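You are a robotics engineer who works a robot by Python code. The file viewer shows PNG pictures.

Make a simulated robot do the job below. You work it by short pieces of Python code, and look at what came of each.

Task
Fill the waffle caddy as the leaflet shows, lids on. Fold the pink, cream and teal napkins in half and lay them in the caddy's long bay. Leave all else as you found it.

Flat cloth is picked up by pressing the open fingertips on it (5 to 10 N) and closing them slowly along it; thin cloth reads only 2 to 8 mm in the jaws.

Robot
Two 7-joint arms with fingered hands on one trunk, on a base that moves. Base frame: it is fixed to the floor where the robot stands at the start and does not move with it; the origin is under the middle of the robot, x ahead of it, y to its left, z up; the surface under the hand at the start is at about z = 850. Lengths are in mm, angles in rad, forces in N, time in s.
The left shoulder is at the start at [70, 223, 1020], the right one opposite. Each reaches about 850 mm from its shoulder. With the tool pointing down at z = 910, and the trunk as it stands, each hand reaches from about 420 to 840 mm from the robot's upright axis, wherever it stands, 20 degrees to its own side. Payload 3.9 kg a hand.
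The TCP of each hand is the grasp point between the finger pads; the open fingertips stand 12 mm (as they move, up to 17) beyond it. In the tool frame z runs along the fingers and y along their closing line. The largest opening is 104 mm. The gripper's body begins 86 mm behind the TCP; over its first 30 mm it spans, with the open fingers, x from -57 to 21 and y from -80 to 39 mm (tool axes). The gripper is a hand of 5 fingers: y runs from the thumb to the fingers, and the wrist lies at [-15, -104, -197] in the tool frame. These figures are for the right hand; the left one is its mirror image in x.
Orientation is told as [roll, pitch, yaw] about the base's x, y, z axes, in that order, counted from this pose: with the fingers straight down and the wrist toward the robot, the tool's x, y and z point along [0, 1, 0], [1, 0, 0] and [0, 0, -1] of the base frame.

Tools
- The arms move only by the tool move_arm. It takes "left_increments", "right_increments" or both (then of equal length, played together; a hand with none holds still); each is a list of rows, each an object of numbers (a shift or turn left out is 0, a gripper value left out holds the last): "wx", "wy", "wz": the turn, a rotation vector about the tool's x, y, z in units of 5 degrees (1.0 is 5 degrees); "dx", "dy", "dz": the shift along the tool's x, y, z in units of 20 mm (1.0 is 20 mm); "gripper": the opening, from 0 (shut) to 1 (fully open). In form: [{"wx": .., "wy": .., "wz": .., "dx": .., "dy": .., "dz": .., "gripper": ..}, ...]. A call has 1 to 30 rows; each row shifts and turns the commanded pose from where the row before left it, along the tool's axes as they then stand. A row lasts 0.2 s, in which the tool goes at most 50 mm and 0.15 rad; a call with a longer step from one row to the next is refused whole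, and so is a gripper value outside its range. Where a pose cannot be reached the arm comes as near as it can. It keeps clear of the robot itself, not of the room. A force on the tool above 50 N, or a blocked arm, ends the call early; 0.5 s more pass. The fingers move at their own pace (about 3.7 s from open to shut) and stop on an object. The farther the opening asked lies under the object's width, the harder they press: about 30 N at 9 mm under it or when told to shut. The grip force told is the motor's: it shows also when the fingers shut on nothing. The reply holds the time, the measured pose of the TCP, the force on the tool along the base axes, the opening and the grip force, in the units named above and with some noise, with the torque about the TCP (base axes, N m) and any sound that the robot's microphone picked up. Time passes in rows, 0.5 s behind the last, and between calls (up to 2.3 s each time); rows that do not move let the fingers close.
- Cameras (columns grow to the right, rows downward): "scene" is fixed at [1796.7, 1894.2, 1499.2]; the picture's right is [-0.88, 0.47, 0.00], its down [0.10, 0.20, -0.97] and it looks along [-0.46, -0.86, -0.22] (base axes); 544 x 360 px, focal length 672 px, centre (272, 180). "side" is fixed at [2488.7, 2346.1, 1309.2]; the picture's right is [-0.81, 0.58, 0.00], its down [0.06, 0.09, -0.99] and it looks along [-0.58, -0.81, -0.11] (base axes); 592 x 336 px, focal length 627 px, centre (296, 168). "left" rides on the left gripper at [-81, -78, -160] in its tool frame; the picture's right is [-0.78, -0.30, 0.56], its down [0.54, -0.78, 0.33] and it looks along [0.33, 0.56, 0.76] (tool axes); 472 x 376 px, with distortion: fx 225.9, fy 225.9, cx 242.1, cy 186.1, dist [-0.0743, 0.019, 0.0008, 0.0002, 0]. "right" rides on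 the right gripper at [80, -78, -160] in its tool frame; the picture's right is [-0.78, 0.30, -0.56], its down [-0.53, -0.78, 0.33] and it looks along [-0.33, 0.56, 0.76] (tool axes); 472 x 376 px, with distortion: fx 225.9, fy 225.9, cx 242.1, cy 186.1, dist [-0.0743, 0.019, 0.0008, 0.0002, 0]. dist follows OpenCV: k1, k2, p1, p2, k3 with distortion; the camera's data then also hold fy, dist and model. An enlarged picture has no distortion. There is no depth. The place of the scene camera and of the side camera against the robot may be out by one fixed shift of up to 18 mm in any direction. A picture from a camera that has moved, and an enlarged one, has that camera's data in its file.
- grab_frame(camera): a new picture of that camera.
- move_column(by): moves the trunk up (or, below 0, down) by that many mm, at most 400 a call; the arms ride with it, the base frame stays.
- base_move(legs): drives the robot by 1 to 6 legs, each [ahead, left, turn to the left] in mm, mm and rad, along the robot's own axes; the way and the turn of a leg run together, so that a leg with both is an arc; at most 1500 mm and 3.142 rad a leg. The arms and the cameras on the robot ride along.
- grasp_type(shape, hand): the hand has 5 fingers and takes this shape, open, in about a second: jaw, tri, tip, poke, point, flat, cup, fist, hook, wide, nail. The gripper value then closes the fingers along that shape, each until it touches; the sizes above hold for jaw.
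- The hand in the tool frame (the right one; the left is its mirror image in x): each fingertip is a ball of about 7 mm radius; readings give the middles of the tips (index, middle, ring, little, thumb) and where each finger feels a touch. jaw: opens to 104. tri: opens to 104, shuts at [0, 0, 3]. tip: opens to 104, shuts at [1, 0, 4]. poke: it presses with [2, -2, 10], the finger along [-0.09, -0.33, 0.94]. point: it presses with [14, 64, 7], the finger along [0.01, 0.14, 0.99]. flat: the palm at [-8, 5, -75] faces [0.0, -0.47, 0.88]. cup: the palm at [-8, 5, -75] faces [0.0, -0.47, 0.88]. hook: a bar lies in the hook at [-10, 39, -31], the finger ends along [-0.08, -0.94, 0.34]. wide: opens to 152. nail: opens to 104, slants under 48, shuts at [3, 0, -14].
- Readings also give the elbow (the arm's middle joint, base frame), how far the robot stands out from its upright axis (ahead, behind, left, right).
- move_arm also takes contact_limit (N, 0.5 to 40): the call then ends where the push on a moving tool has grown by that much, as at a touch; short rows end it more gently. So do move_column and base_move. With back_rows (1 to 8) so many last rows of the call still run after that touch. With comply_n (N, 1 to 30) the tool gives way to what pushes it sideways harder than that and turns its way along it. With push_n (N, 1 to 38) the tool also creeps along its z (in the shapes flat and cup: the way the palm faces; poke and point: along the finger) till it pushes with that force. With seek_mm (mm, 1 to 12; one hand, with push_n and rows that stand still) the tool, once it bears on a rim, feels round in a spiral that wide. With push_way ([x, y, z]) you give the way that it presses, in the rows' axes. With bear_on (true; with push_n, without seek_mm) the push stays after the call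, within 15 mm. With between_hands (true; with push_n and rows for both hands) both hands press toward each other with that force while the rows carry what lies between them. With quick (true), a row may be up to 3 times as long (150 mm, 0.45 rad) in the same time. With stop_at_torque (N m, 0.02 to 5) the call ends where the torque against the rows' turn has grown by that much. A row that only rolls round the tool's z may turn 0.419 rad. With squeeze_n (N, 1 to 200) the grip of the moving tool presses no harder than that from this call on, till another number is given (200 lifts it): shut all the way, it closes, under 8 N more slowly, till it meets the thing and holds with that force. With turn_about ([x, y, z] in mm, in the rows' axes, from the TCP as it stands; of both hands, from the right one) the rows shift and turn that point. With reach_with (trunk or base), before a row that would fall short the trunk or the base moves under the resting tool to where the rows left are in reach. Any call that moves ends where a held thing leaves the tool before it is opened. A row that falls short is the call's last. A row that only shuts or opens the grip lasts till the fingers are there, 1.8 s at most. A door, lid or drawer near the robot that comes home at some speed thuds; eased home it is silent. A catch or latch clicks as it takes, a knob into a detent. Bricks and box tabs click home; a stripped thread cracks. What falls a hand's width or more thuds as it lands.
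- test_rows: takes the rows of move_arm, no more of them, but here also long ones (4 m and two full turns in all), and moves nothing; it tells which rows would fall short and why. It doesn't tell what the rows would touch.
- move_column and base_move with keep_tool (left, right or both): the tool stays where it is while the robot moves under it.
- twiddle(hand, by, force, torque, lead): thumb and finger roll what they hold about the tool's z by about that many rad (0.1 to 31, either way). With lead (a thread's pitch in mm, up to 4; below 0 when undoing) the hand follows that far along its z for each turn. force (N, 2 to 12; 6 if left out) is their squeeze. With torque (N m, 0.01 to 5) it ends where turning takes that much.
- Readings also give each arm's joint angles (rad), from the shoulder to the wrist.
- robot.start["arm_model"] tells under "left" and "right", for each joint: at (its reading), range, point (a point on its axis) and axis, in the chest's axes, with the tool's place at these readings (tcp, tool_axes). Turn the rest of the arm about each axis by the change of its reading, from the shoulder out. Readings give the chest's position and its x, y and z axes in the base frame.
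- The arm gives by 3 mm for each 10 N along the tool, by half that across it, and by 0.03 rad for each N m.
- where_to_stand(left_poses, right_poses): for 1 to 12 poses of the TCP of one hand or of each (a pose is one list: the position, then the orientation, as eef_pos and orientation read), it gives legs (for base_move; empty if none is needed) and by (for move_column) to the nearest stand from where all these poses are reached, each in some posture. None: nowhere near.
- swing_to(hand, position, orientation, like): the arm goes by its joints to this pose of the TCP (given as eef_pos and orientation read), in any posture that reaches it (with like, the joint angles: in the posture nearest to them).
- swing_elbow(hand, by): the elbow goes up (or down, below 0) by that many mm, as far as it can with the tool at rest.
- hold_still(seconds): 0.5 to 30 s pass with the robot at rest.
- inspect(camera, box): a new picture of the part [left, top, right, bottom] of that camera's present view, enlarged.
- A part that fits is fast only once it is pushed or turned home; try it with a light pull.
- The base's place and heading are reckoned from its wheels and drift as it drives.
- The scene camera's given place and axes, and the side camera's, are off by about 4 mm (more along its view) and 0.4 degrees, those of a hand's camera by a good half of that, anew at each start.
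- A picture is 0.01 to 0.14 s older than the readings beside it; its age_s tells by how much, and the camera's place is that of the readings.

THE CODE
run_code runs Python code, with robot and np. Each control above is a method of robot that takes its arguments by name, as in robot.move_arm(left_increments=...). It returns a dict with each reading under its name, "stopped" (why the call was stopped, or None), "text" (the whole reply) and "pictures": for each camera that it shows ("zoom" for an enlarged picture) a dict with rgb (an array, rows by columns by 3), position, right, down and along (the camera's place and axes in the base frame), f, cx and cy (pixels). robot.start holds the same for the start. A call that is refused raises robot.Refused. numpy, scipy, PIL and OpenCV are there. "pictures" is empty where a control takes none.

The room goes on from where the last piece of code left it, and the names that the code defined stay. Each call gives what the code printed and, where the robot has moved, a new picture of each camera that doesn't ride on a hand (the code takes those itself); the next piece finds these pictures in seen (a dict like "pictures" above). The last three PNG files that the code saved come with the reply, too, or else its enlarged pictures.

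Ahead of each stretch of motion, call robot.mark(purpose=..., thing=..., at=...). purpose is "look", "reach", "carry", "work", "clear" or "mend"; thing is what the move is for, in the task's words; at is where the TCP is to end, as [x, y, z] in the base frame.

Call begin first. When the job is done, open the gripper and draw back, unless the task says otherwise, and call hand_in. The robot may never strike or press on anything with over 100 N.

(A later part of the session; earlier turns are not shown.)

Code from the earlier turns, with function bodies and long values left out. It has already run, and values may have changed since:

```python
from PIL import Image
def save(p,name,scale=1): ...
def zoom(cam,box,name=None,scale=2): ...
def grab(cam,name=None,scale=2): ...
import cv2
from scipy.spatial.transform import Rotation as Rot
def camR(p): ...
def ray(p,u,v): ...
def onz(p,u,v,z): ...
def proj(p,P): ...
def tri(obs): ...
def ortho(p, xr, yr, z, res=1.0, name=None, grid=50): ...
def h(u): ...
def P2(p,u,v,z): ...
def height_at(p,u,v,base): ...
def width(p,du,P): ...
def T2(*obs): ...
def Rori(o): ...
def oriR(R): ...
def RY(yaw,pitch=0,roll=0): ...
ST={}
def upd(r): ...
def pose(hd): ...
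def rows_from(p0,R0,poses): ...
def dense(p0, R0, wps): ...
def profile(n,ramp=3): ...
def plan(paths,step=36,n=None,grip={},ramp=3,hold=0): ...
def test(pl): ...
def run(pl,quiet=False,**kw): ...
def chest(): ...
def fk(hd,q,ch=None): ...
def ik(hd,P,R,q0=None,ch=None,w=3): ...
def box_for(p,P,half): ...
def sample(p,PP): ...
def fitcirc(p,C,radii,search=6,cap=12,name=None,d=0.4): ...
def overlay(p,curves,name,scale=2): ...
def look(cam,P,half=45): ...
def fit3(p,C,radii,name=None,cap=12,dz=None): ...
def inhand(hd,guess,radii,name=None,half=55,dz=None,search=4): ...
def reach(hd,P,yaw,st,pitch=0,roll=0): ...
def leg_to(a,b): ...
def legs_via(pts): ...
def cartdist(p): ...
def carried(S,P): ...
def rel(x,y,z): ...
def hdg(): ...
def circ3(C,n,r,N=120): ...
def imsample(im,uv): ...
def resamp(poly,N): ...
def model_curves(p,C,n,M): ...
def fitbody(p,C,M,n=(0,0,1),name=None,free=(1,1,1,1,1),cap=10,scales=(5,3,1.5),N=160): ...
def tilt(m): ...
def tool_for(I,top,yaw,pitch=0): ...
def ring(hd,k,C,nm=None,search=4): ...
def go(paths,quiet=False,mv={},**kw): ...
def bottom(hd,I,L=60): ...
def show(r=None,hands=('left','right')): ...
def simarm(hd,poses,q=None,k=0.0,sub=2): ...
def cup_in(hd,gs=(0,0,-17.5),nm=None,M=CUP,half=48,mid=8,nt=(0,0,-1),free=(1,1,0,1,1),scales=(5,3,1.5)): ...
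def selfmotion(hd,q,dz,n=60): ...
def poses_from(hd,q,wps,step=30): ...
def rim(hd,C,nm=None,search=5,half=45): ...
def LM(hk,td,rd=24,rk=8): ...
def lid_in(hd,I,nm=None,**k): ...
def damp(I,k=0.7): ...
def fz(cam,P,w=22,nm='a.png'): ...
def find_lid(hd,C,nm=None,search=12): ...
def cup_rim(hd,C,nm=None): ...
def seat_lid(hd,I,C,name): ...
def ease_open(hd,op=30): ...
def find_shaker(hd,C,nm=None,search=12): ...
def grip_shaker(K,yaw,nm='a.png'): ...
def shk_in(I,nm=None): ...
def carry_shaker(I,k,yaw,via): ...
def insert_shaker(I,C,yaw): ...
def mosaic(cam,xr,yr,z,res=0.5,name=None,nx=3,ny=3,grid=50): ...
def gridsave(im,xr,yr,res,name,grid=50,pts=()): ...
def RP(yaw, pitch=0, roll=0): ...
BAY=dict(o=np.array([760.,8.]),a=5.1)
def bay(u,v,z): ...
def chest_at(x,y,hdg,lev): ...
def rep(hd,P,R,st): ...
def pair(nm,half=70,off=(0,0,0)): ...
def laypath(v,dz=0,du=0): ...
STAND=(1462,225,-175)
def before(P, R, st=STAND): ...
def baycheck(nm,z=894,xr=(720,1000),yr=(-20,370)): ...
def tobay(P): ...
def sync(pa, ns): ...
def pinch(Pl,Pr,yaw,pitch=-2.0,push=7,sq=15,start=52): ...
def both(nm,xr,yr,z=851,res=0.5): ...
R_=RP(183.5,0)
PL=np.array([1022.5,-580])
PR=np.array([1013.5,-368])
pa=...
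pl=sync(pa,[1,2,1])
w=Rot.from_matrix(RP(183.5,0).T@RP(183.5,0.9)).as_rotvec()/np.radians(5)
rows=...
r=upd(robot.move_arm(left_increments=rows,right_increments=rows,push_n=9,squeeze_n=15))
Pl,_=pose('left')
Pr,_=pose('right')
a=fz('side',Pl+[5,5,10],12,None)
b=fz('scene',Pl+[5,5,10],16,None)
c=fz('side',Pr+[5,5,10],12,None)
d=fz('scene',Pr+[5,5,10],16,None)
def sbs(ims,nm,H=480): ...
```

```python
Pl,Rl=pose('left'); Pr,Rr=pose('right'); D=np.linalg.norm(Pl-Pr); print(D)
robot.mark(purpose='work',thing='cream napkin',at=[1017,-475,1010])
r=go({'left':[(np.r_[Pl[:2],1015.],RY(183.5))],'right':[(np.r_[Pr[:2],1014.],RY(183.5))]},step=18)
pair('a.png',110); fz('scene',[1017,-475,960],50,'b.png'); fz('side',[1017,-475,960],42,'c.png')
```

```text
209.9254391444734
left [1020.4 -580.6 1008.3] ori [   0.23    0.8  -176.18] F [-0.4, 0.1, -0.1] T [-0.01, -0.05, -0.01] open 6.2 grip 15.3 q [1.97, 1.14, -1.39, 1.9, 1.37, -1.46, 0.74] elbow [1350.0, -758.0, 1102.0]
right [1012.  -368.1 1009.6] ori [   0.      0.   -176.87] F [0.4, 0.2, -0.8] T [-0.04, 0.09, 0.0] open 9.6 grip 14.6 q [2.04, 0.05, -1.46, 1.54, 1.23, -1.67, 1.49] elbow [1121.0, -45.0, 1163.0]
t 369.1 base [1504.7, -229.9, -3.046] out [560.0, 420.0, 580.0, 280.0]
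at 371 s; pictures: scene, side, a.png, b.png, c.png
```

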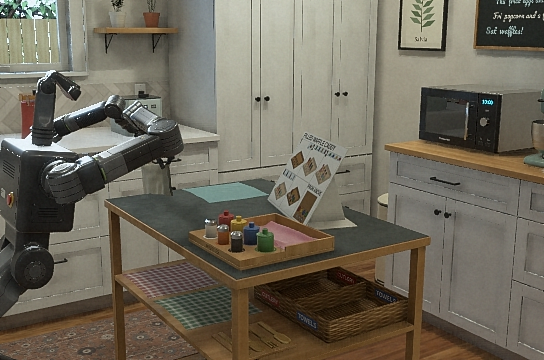

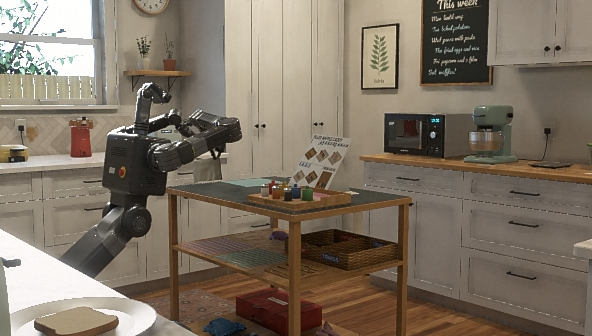

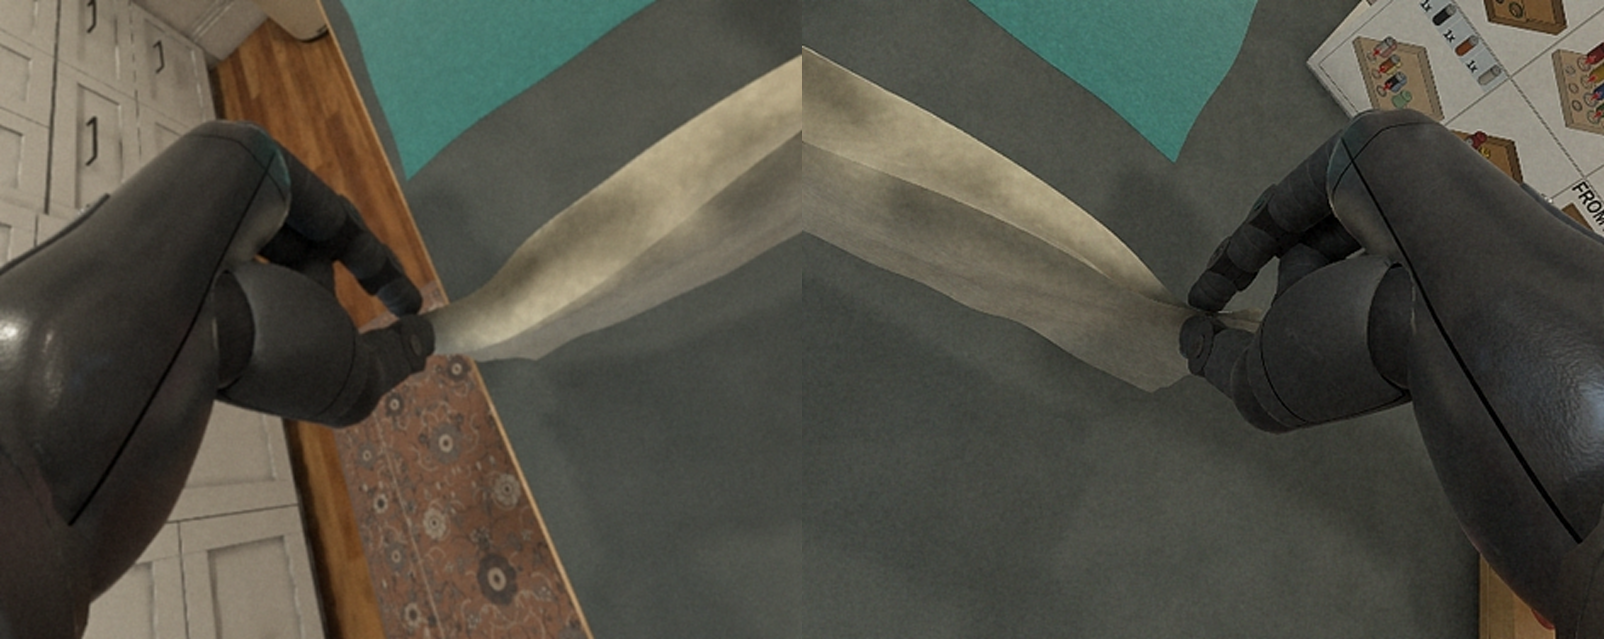

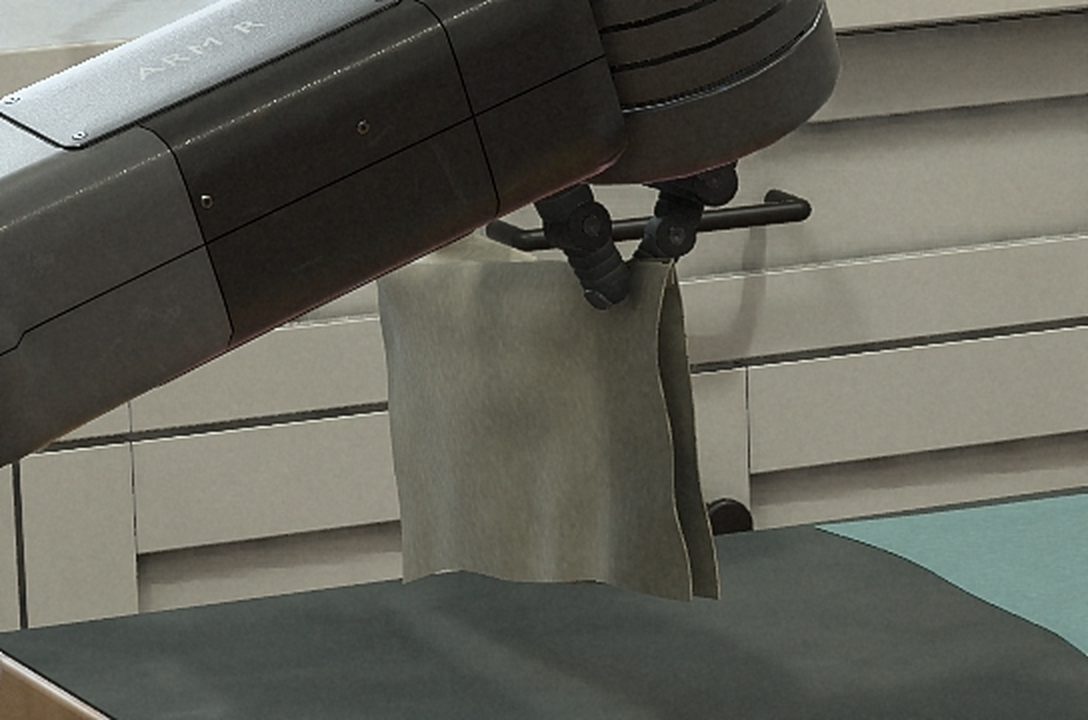

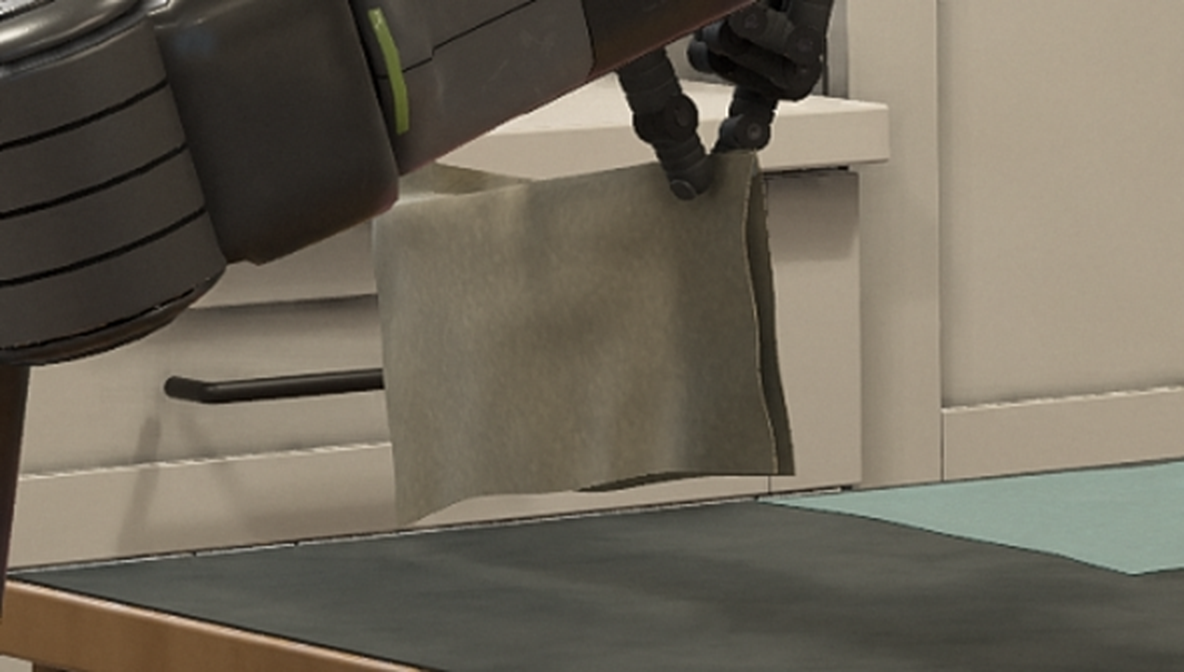

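```python
Pl,_=pose('left'); Pr,_=pose('right')
A=look('left',Pl+[0,30,-60],75); B=look('right',Pl+[0,30,-60],75); C=look('right',Pr+[0,-30,-60],75)
sbs([A,B],'a.png',640)
ZS=fz('scene',Pl+[0,60,-50],36,'b.png'); ZD=fz('side',Pl+[0,60,-50],28,'c.png')
for z in (ZS,ZD): print(proj(z,[Pl,Pr,Pl+[0,0,-110],Pr+[0,0,-110]])*2)
```

```text
[[470.13 136.52]
 [780.17 276.06]
 [487.65 552.46]
 [795.86 721.16]]
[[487.5  121.72]
 [936.18 183.11]
 [494.93 567.11]
 [942.32 652.34]]
at 372 s; pictures: a.png, b.png, c.png
```

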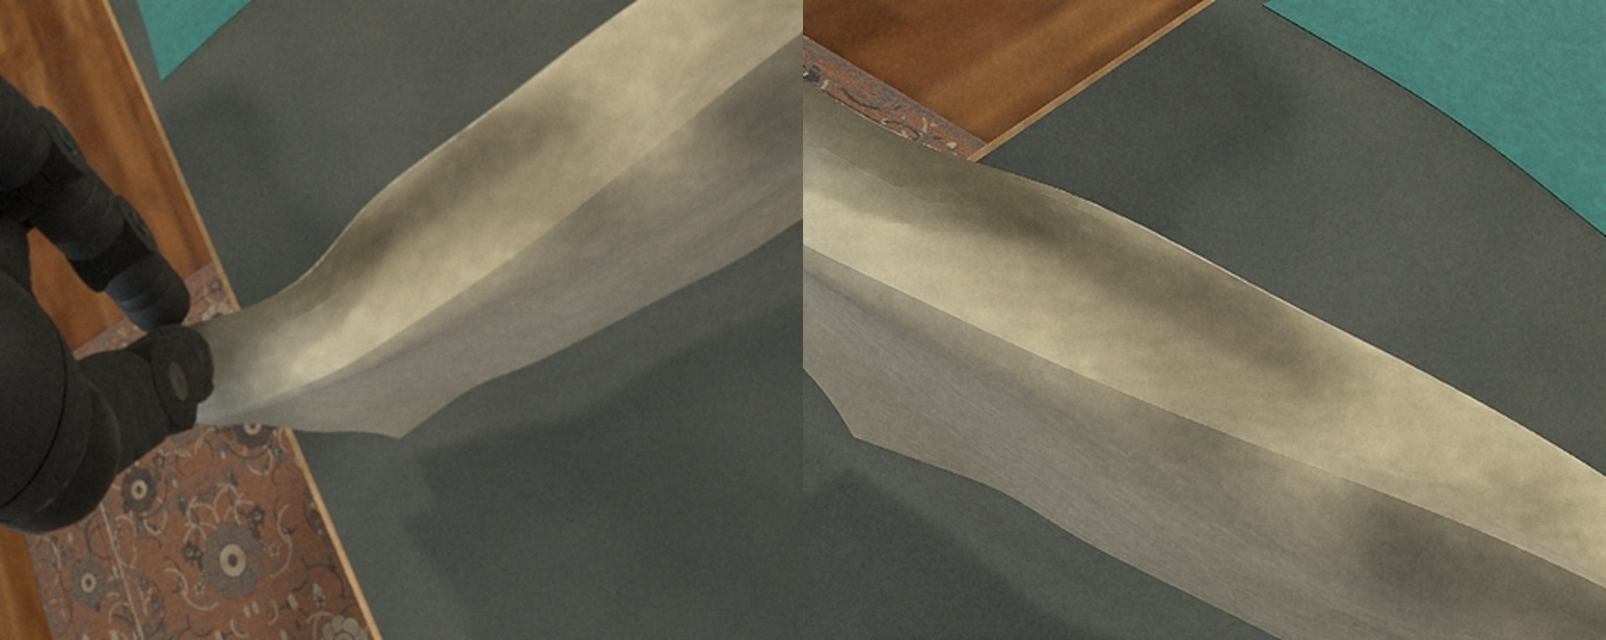

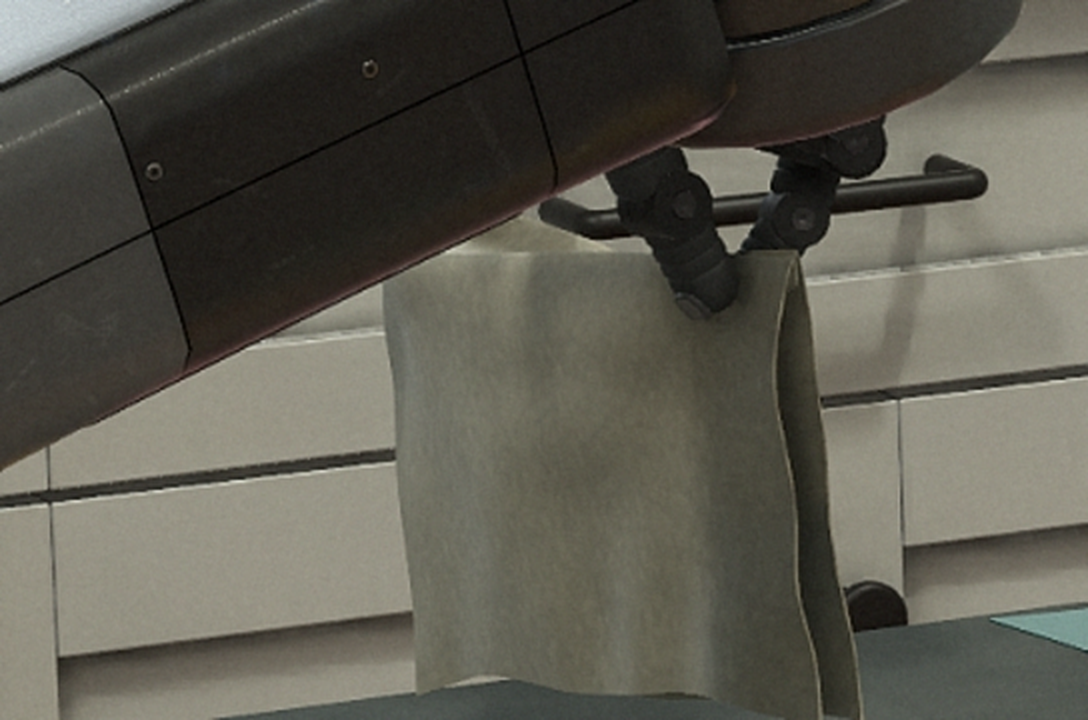

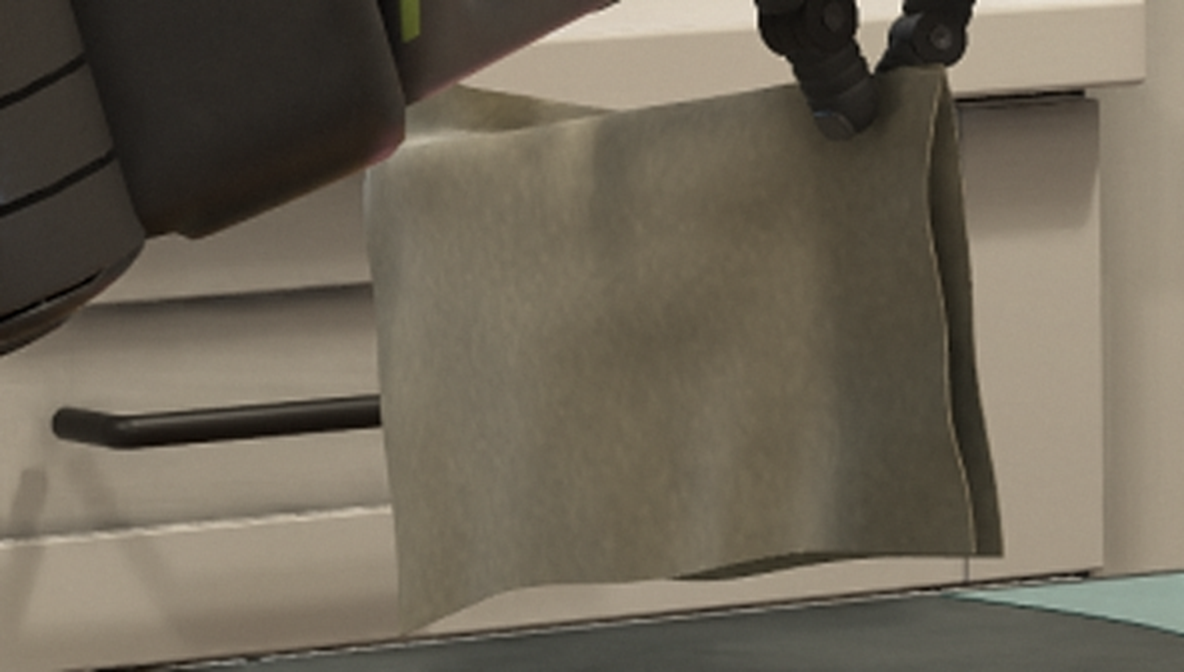

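```python
s=640/376
NL=tri([(A,402/s,437/s),(B,(853-803)/s,437/s)]); print('near-left',NL,'rel TCP',NL[0]-Pl)
GR=grab('right','a.png'); GL=grab('left','b.png')
save(C,'c.png',2)
```

```text
near-left (array([1028.95, -582.86,  869.79]), [1.192944582668253, 1.1929445826683098]) rel TCP [   8.55   -2.26 -138.51]
at 372 s; pictures: a.png, b.png, c.png
```

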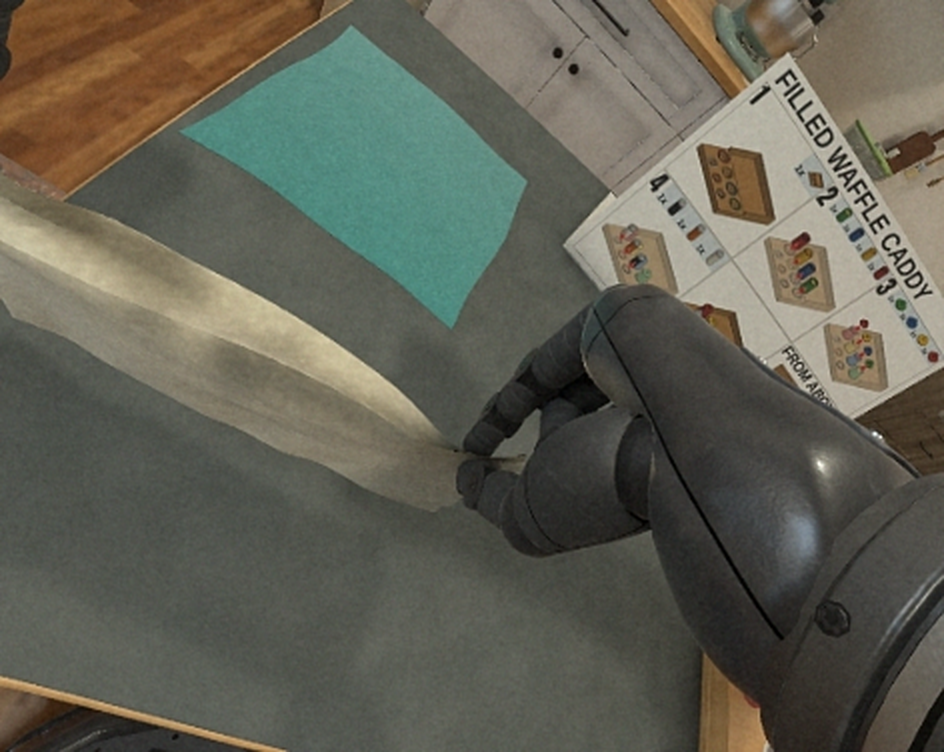

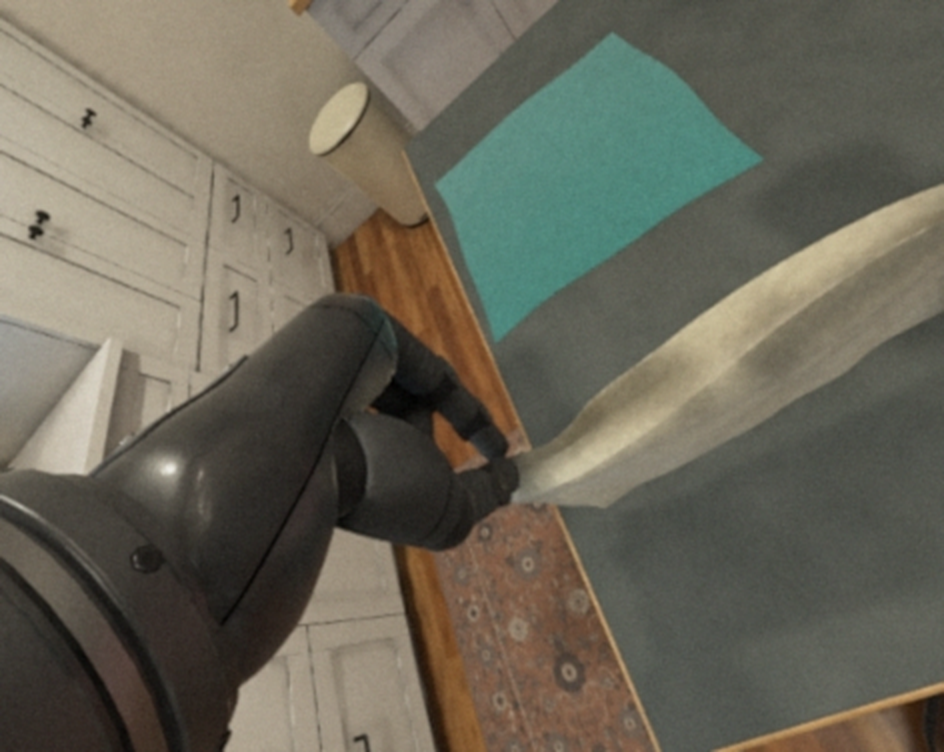

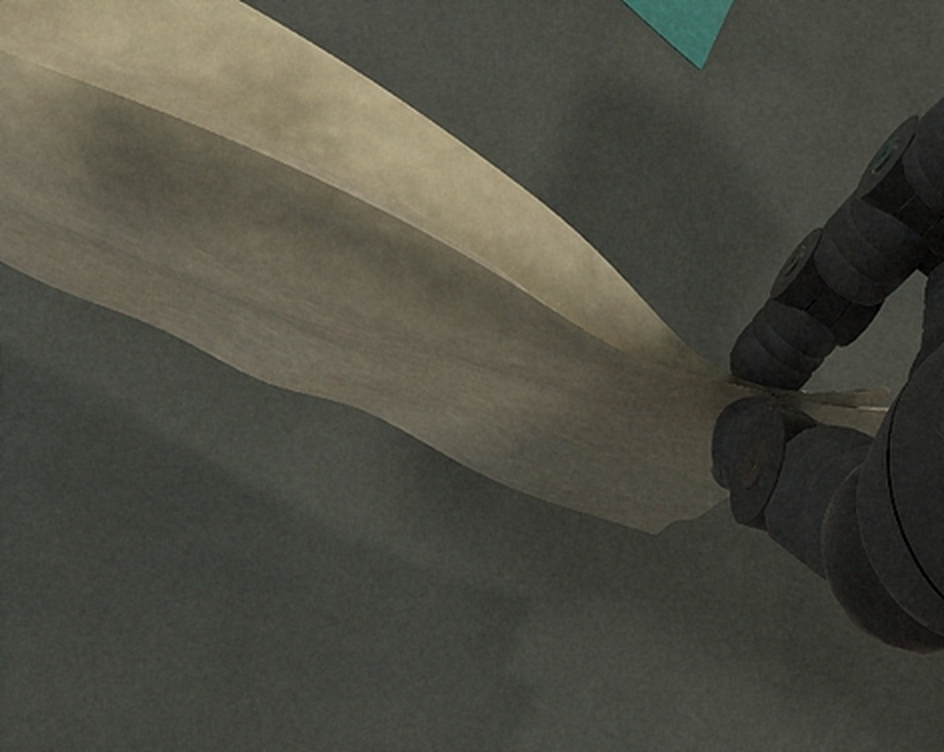

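```python
print('near-right rel',P2(C,655,533,Pr[2]-104+2.7)-Pr)
tl=before(bay(75,-122,1065),RY(185)); tr=before(bay(75,88,1066),RY(185)); print(tl[0],tr[0])
L,S=legs_via([STAND]); print(L,min(cartdist(s[:2]) for s in S))
robot.mark(purpose='carry',thing='cream napkin',at=bay(75,-17,1065).tolist())
r=go({'left':[(np.r_[Pl[:2]+[-15,15],1045.],RY(184)),tl],'right':[(np.r_[Pr[:2]+[-15,15],1046.],RY(184)),tr]},step=30)
r=upd(robot.base_move(legs=L)); show(r)
baycheck('a.png'); ZS=fz('scene',bay(75,0,960),60,'b.png'); ZD=fz('side',bay(75,0,960),48,'c.png')
```

```text
near-right rel [  -3.46   34.75 -101.3 ]
[ 882.29 -410.48 1065.  ] [ 861.88 -201.47 1066.  ]
[[0.9882706758097932, -456.8999117328761, -0.00832619099007692]] 347.3443639702811
left [ 883.4 -409.7 1065.8] ori [  -0.29    0.   -174.81] F [-0.4, 0.1, 0.1] T [0.0, -0.06, -0.01] open 6.2 grip 15.1 q [2.05, 0.46, -1.43, 1.32, 1.3, -1.48, 0.85] elbow [1200.0, -610.0, 1160.0]
right [ 862.2 -201.9 1066. ] ori [   0.     -0.29 -174.58] F [0.0, -0.2, -0.6] T [-0.01, 0.03, -0.02] open 9.6 grip 14.6 q [2.04, 0.37, -1.41, 1.27, 1.25, -1.51, 0.88] elbow [1127.0, 60.0, 1159.0]
t 374.9 base [1504.7, -229.9, -3.046] out [680.0, 420.0, 420.0, 400.0]
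left [ 837.6   42.2 1065.5] ori [  -0.4     0.   -174.81] F [-0.4, 0.1, 0.1] T [-0.02, -0.07, 0.0] open 6.2 grip 15.0 q [2.05, 0.46, -1.43, 1.32, 1.3, -1.48, 0.85] elbow [1154.0, -157.0, 1160.0]
right [ 816.6  250.4 1066.9] ori [  -0.29    0.   -174.58] F [0.2, 0.0, -0.5] T [-0.03, 0.05, -0.02] open 9.6 grip 14.7 q [2.04, 0.37, -1.41, 1.26, 1.26, -1.52, 0.88] elbow [1081.0, 512.0, 1160.0]
t 377.9 base [1459.5, 224.1, -3.048] out [680.0, 420.0, 420.0, 390.0]
at 382 s; pictures: scene, side, a.png, b.png, c.png
```

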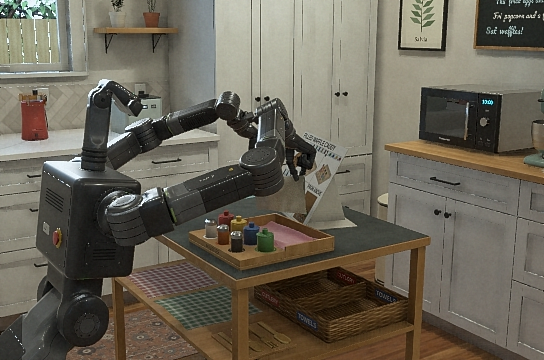

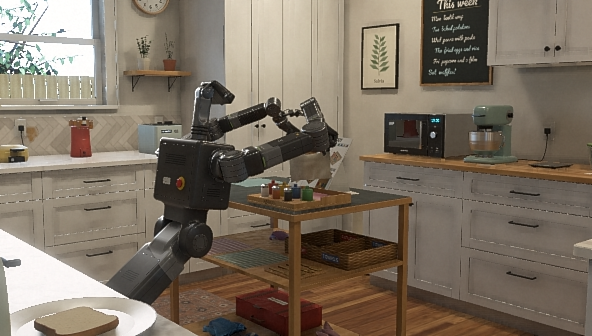

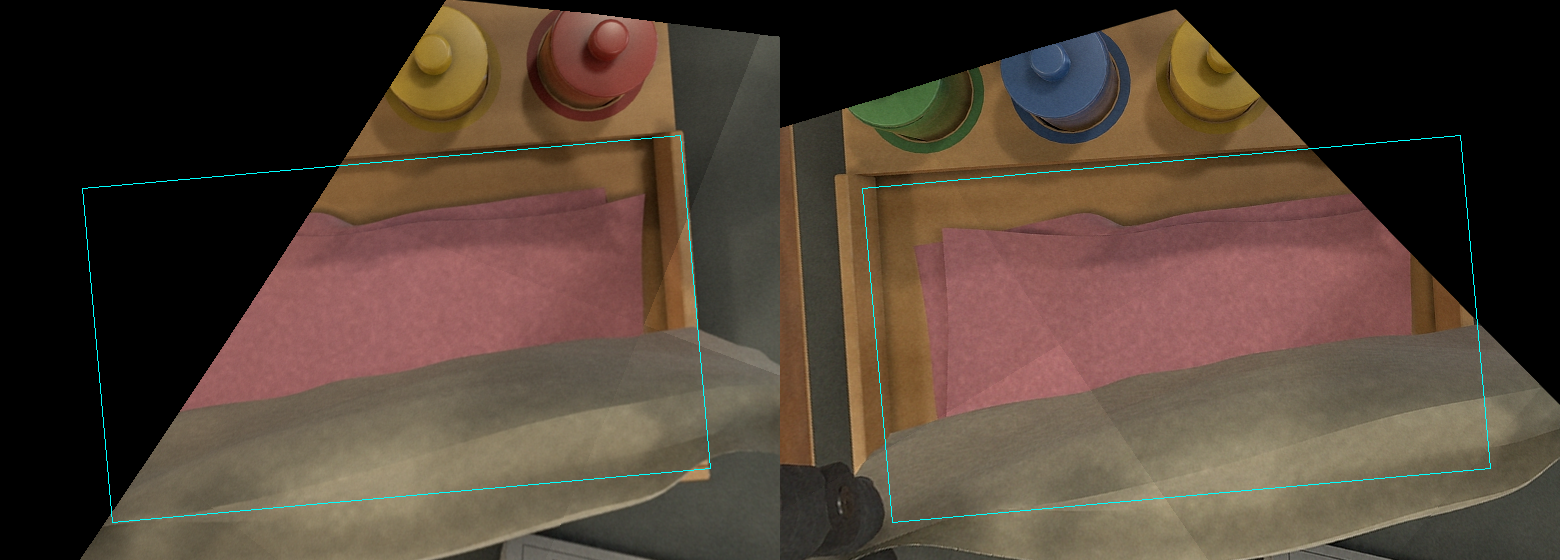

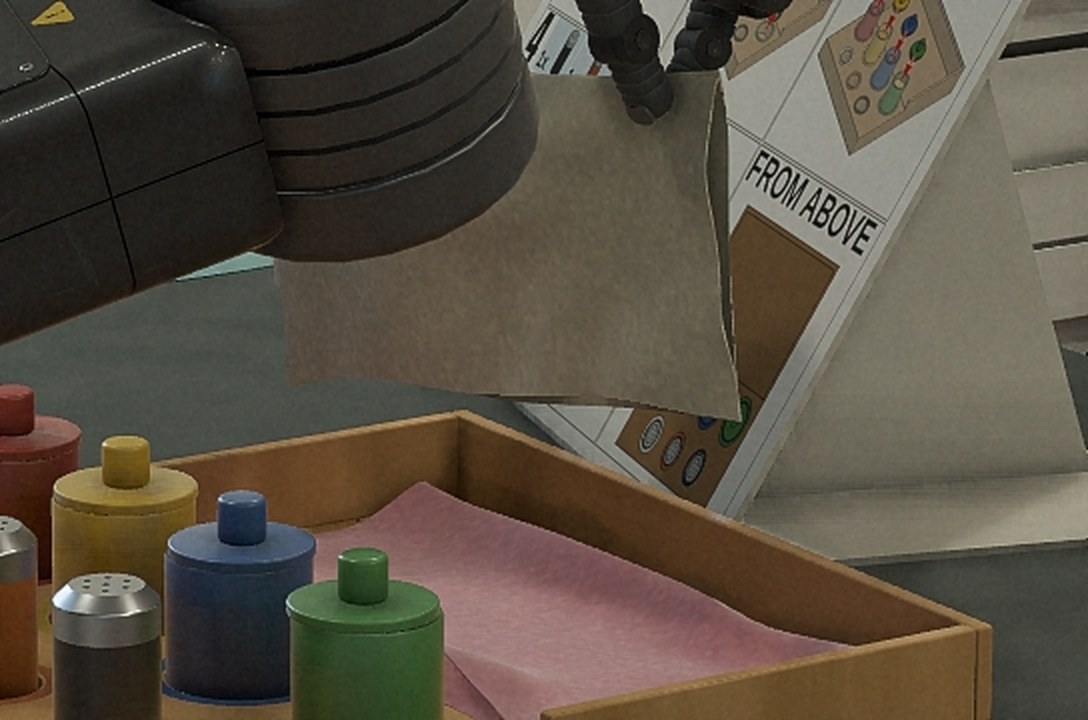

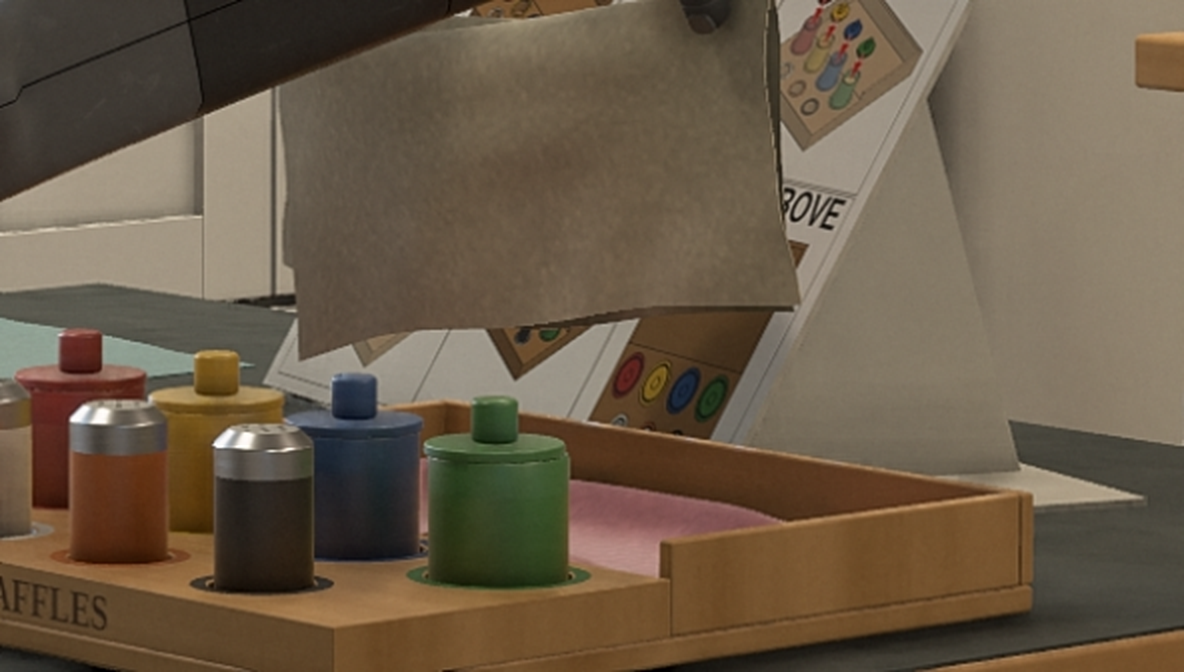

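```python
BAY['o']=np.array(BAY['o'],float)+[0.0,6.8]
w=[(24,-128,175),(18,-127,157),(29,-117,143),(33,-108,120)]
pa={'left':[(bay(u,v,862+hh),RY(185)) for u,v,hh in w],'right':[(bay(u,v+209,863+hh),RY(185)) for u,v,hh in w]}
pl=sync(pa,[4,2,2,2]); t=robot.test_rows(**pl); print(t['text'][:300])
if 'every row is in reach' in t['text']:
    robot.mark(purpose='carry',thing='cream napkin',at=bay(116,-3,895).tolist())
    r=run(pl); pair('a.png',110,(0,-10,70)); fz('scene',bay(40,0,915),50,'b.png'); fz('side',bay(40,0,915),42,'c.png')
```

```text
every row is in reach
left fingertips at the last pose, as now bent (base frame): [[788.0, 69.0, 979.0], [797.0, 60.0, 1041.0], [801.0, 43.0, 1047.0], [803.0, 32.0, 1053.0], [803.0, 70.0, 980.0]]
right fingertips at the last pose, as now bent (base frame): [[770.0, 274.0, 981.0], [777.0, 284.0, 1041
left [795.   68.2 981.6] ori [   0.11    0.   -174.81] F [-0.2, 0.0, 0.3] T [-0.01, -0.05, -0.01] open 6.0 grip 14.5 q [1.91, 0.36, -1.49, 1.22, 1.19, -1.34, 0.87] elbow [1130.0, -130.0, 1121.0]
right [776.6 275.8 982.7] ori [   0.29    0.   -175.1 ] F [0.3, 0.2, -0.5] T [-0.05, 0.07, -0.01] open 9.1 grip 14.3 q [1.89, 0.42, -1.46, 1.25, 1.18, -1.35, 0.85] elbow [1073.0, 527.0, 1114.0]
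t 386.8 base [1459.5, 224.2, -3.048] out [720.0, 420.0, 390.0, 410.0]
at 389 s; pictures: scene, side, a.png, b.png, c.png
```

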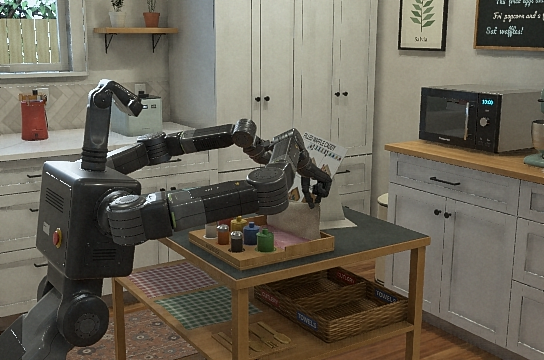

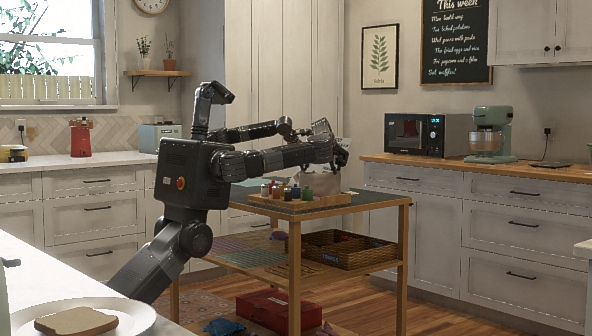

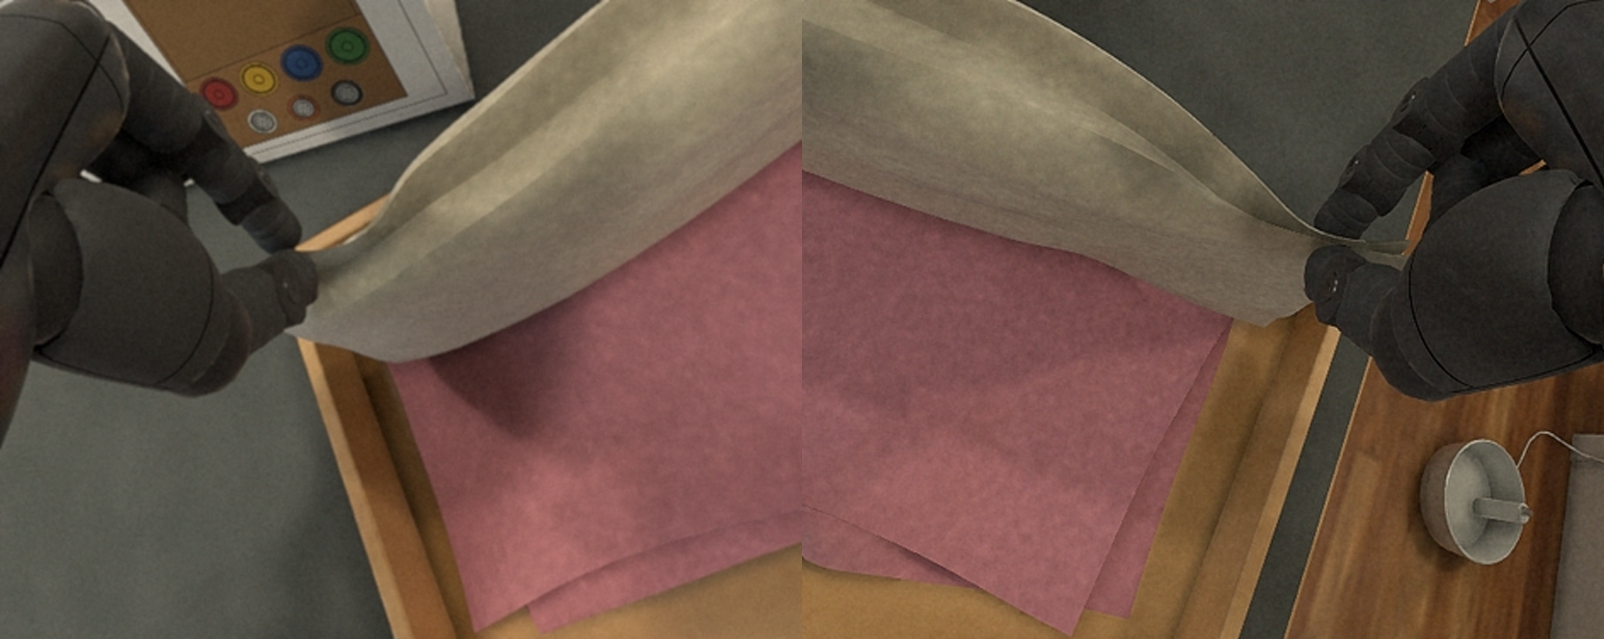

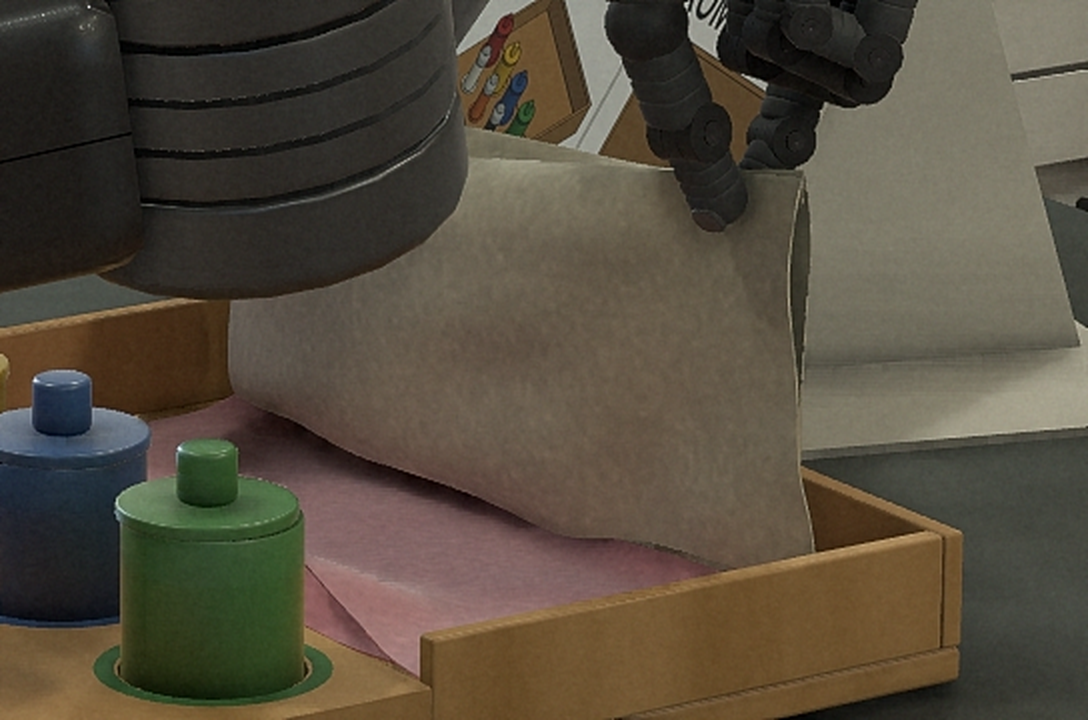

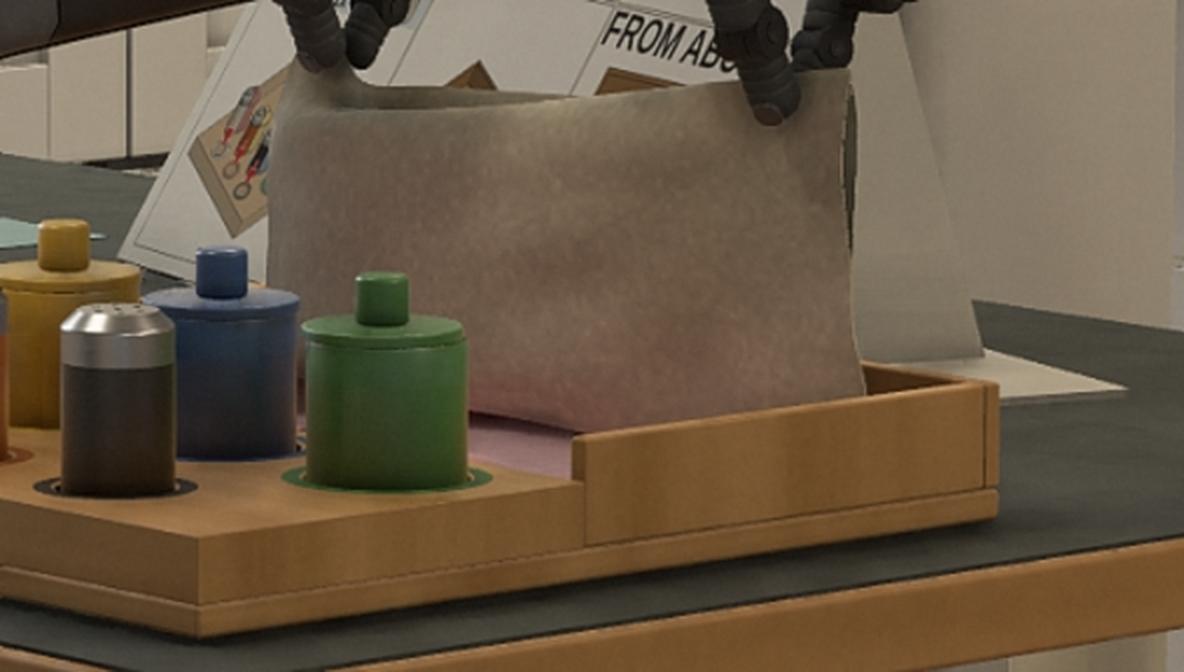

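```python
w=[(55,-108,100),(80,-108,76),(101,-108,52),(114,-108,35)]
pa={'left':[(bay(u,v,862+hh),RY(185)) for u,v,hh in w],'right':[(bay(u,v+209,862+hh),RY(185)) for u,v,hh in w]}
pl=sync(pa,[3,2,2,3]); t=robot.test_rows(**pl); print(t['text'][:30])
if 'every row is in reach' in t['text']:
    r=run(pl); pair('a.png',130,(0,20,20)); fz('scene',bay(70,0,890),50,'b.png'); baycheck('c.png',872)
```

```text
every row is in reach
left fin
left [875.5  73.7 897.3] ori [   0.11    0.11 -175.33] F [-0.4, 0.2, 0.1] T [-0.01, -0.05, -0.01] open 6.0 grip 15.2 q [1.79, 0.55, -1.56, 1.68, 1.04, -1.34, 1.18] elbow [1153.0, -183.0, 1083.0]
right [856.2 282.9 897. ] ori [  -0.17    0.29 -175.21] F [0.2, 0.3, -0.7] T [-0.06, 0.05, 0.0] open 6.5 grip 15.1 q [1.77, 0.59, -1.52, 1.7, 1.03, -1.36, 1.16] elbow [1089.0, 580.0, 1076.0]
t 394.3 base [1459.5, 224.2, -3.048] out [640.0, 420.0, 440.0, 460.0]
at 399 s; pictures: scene, side, a.png, b.png, c.png
```

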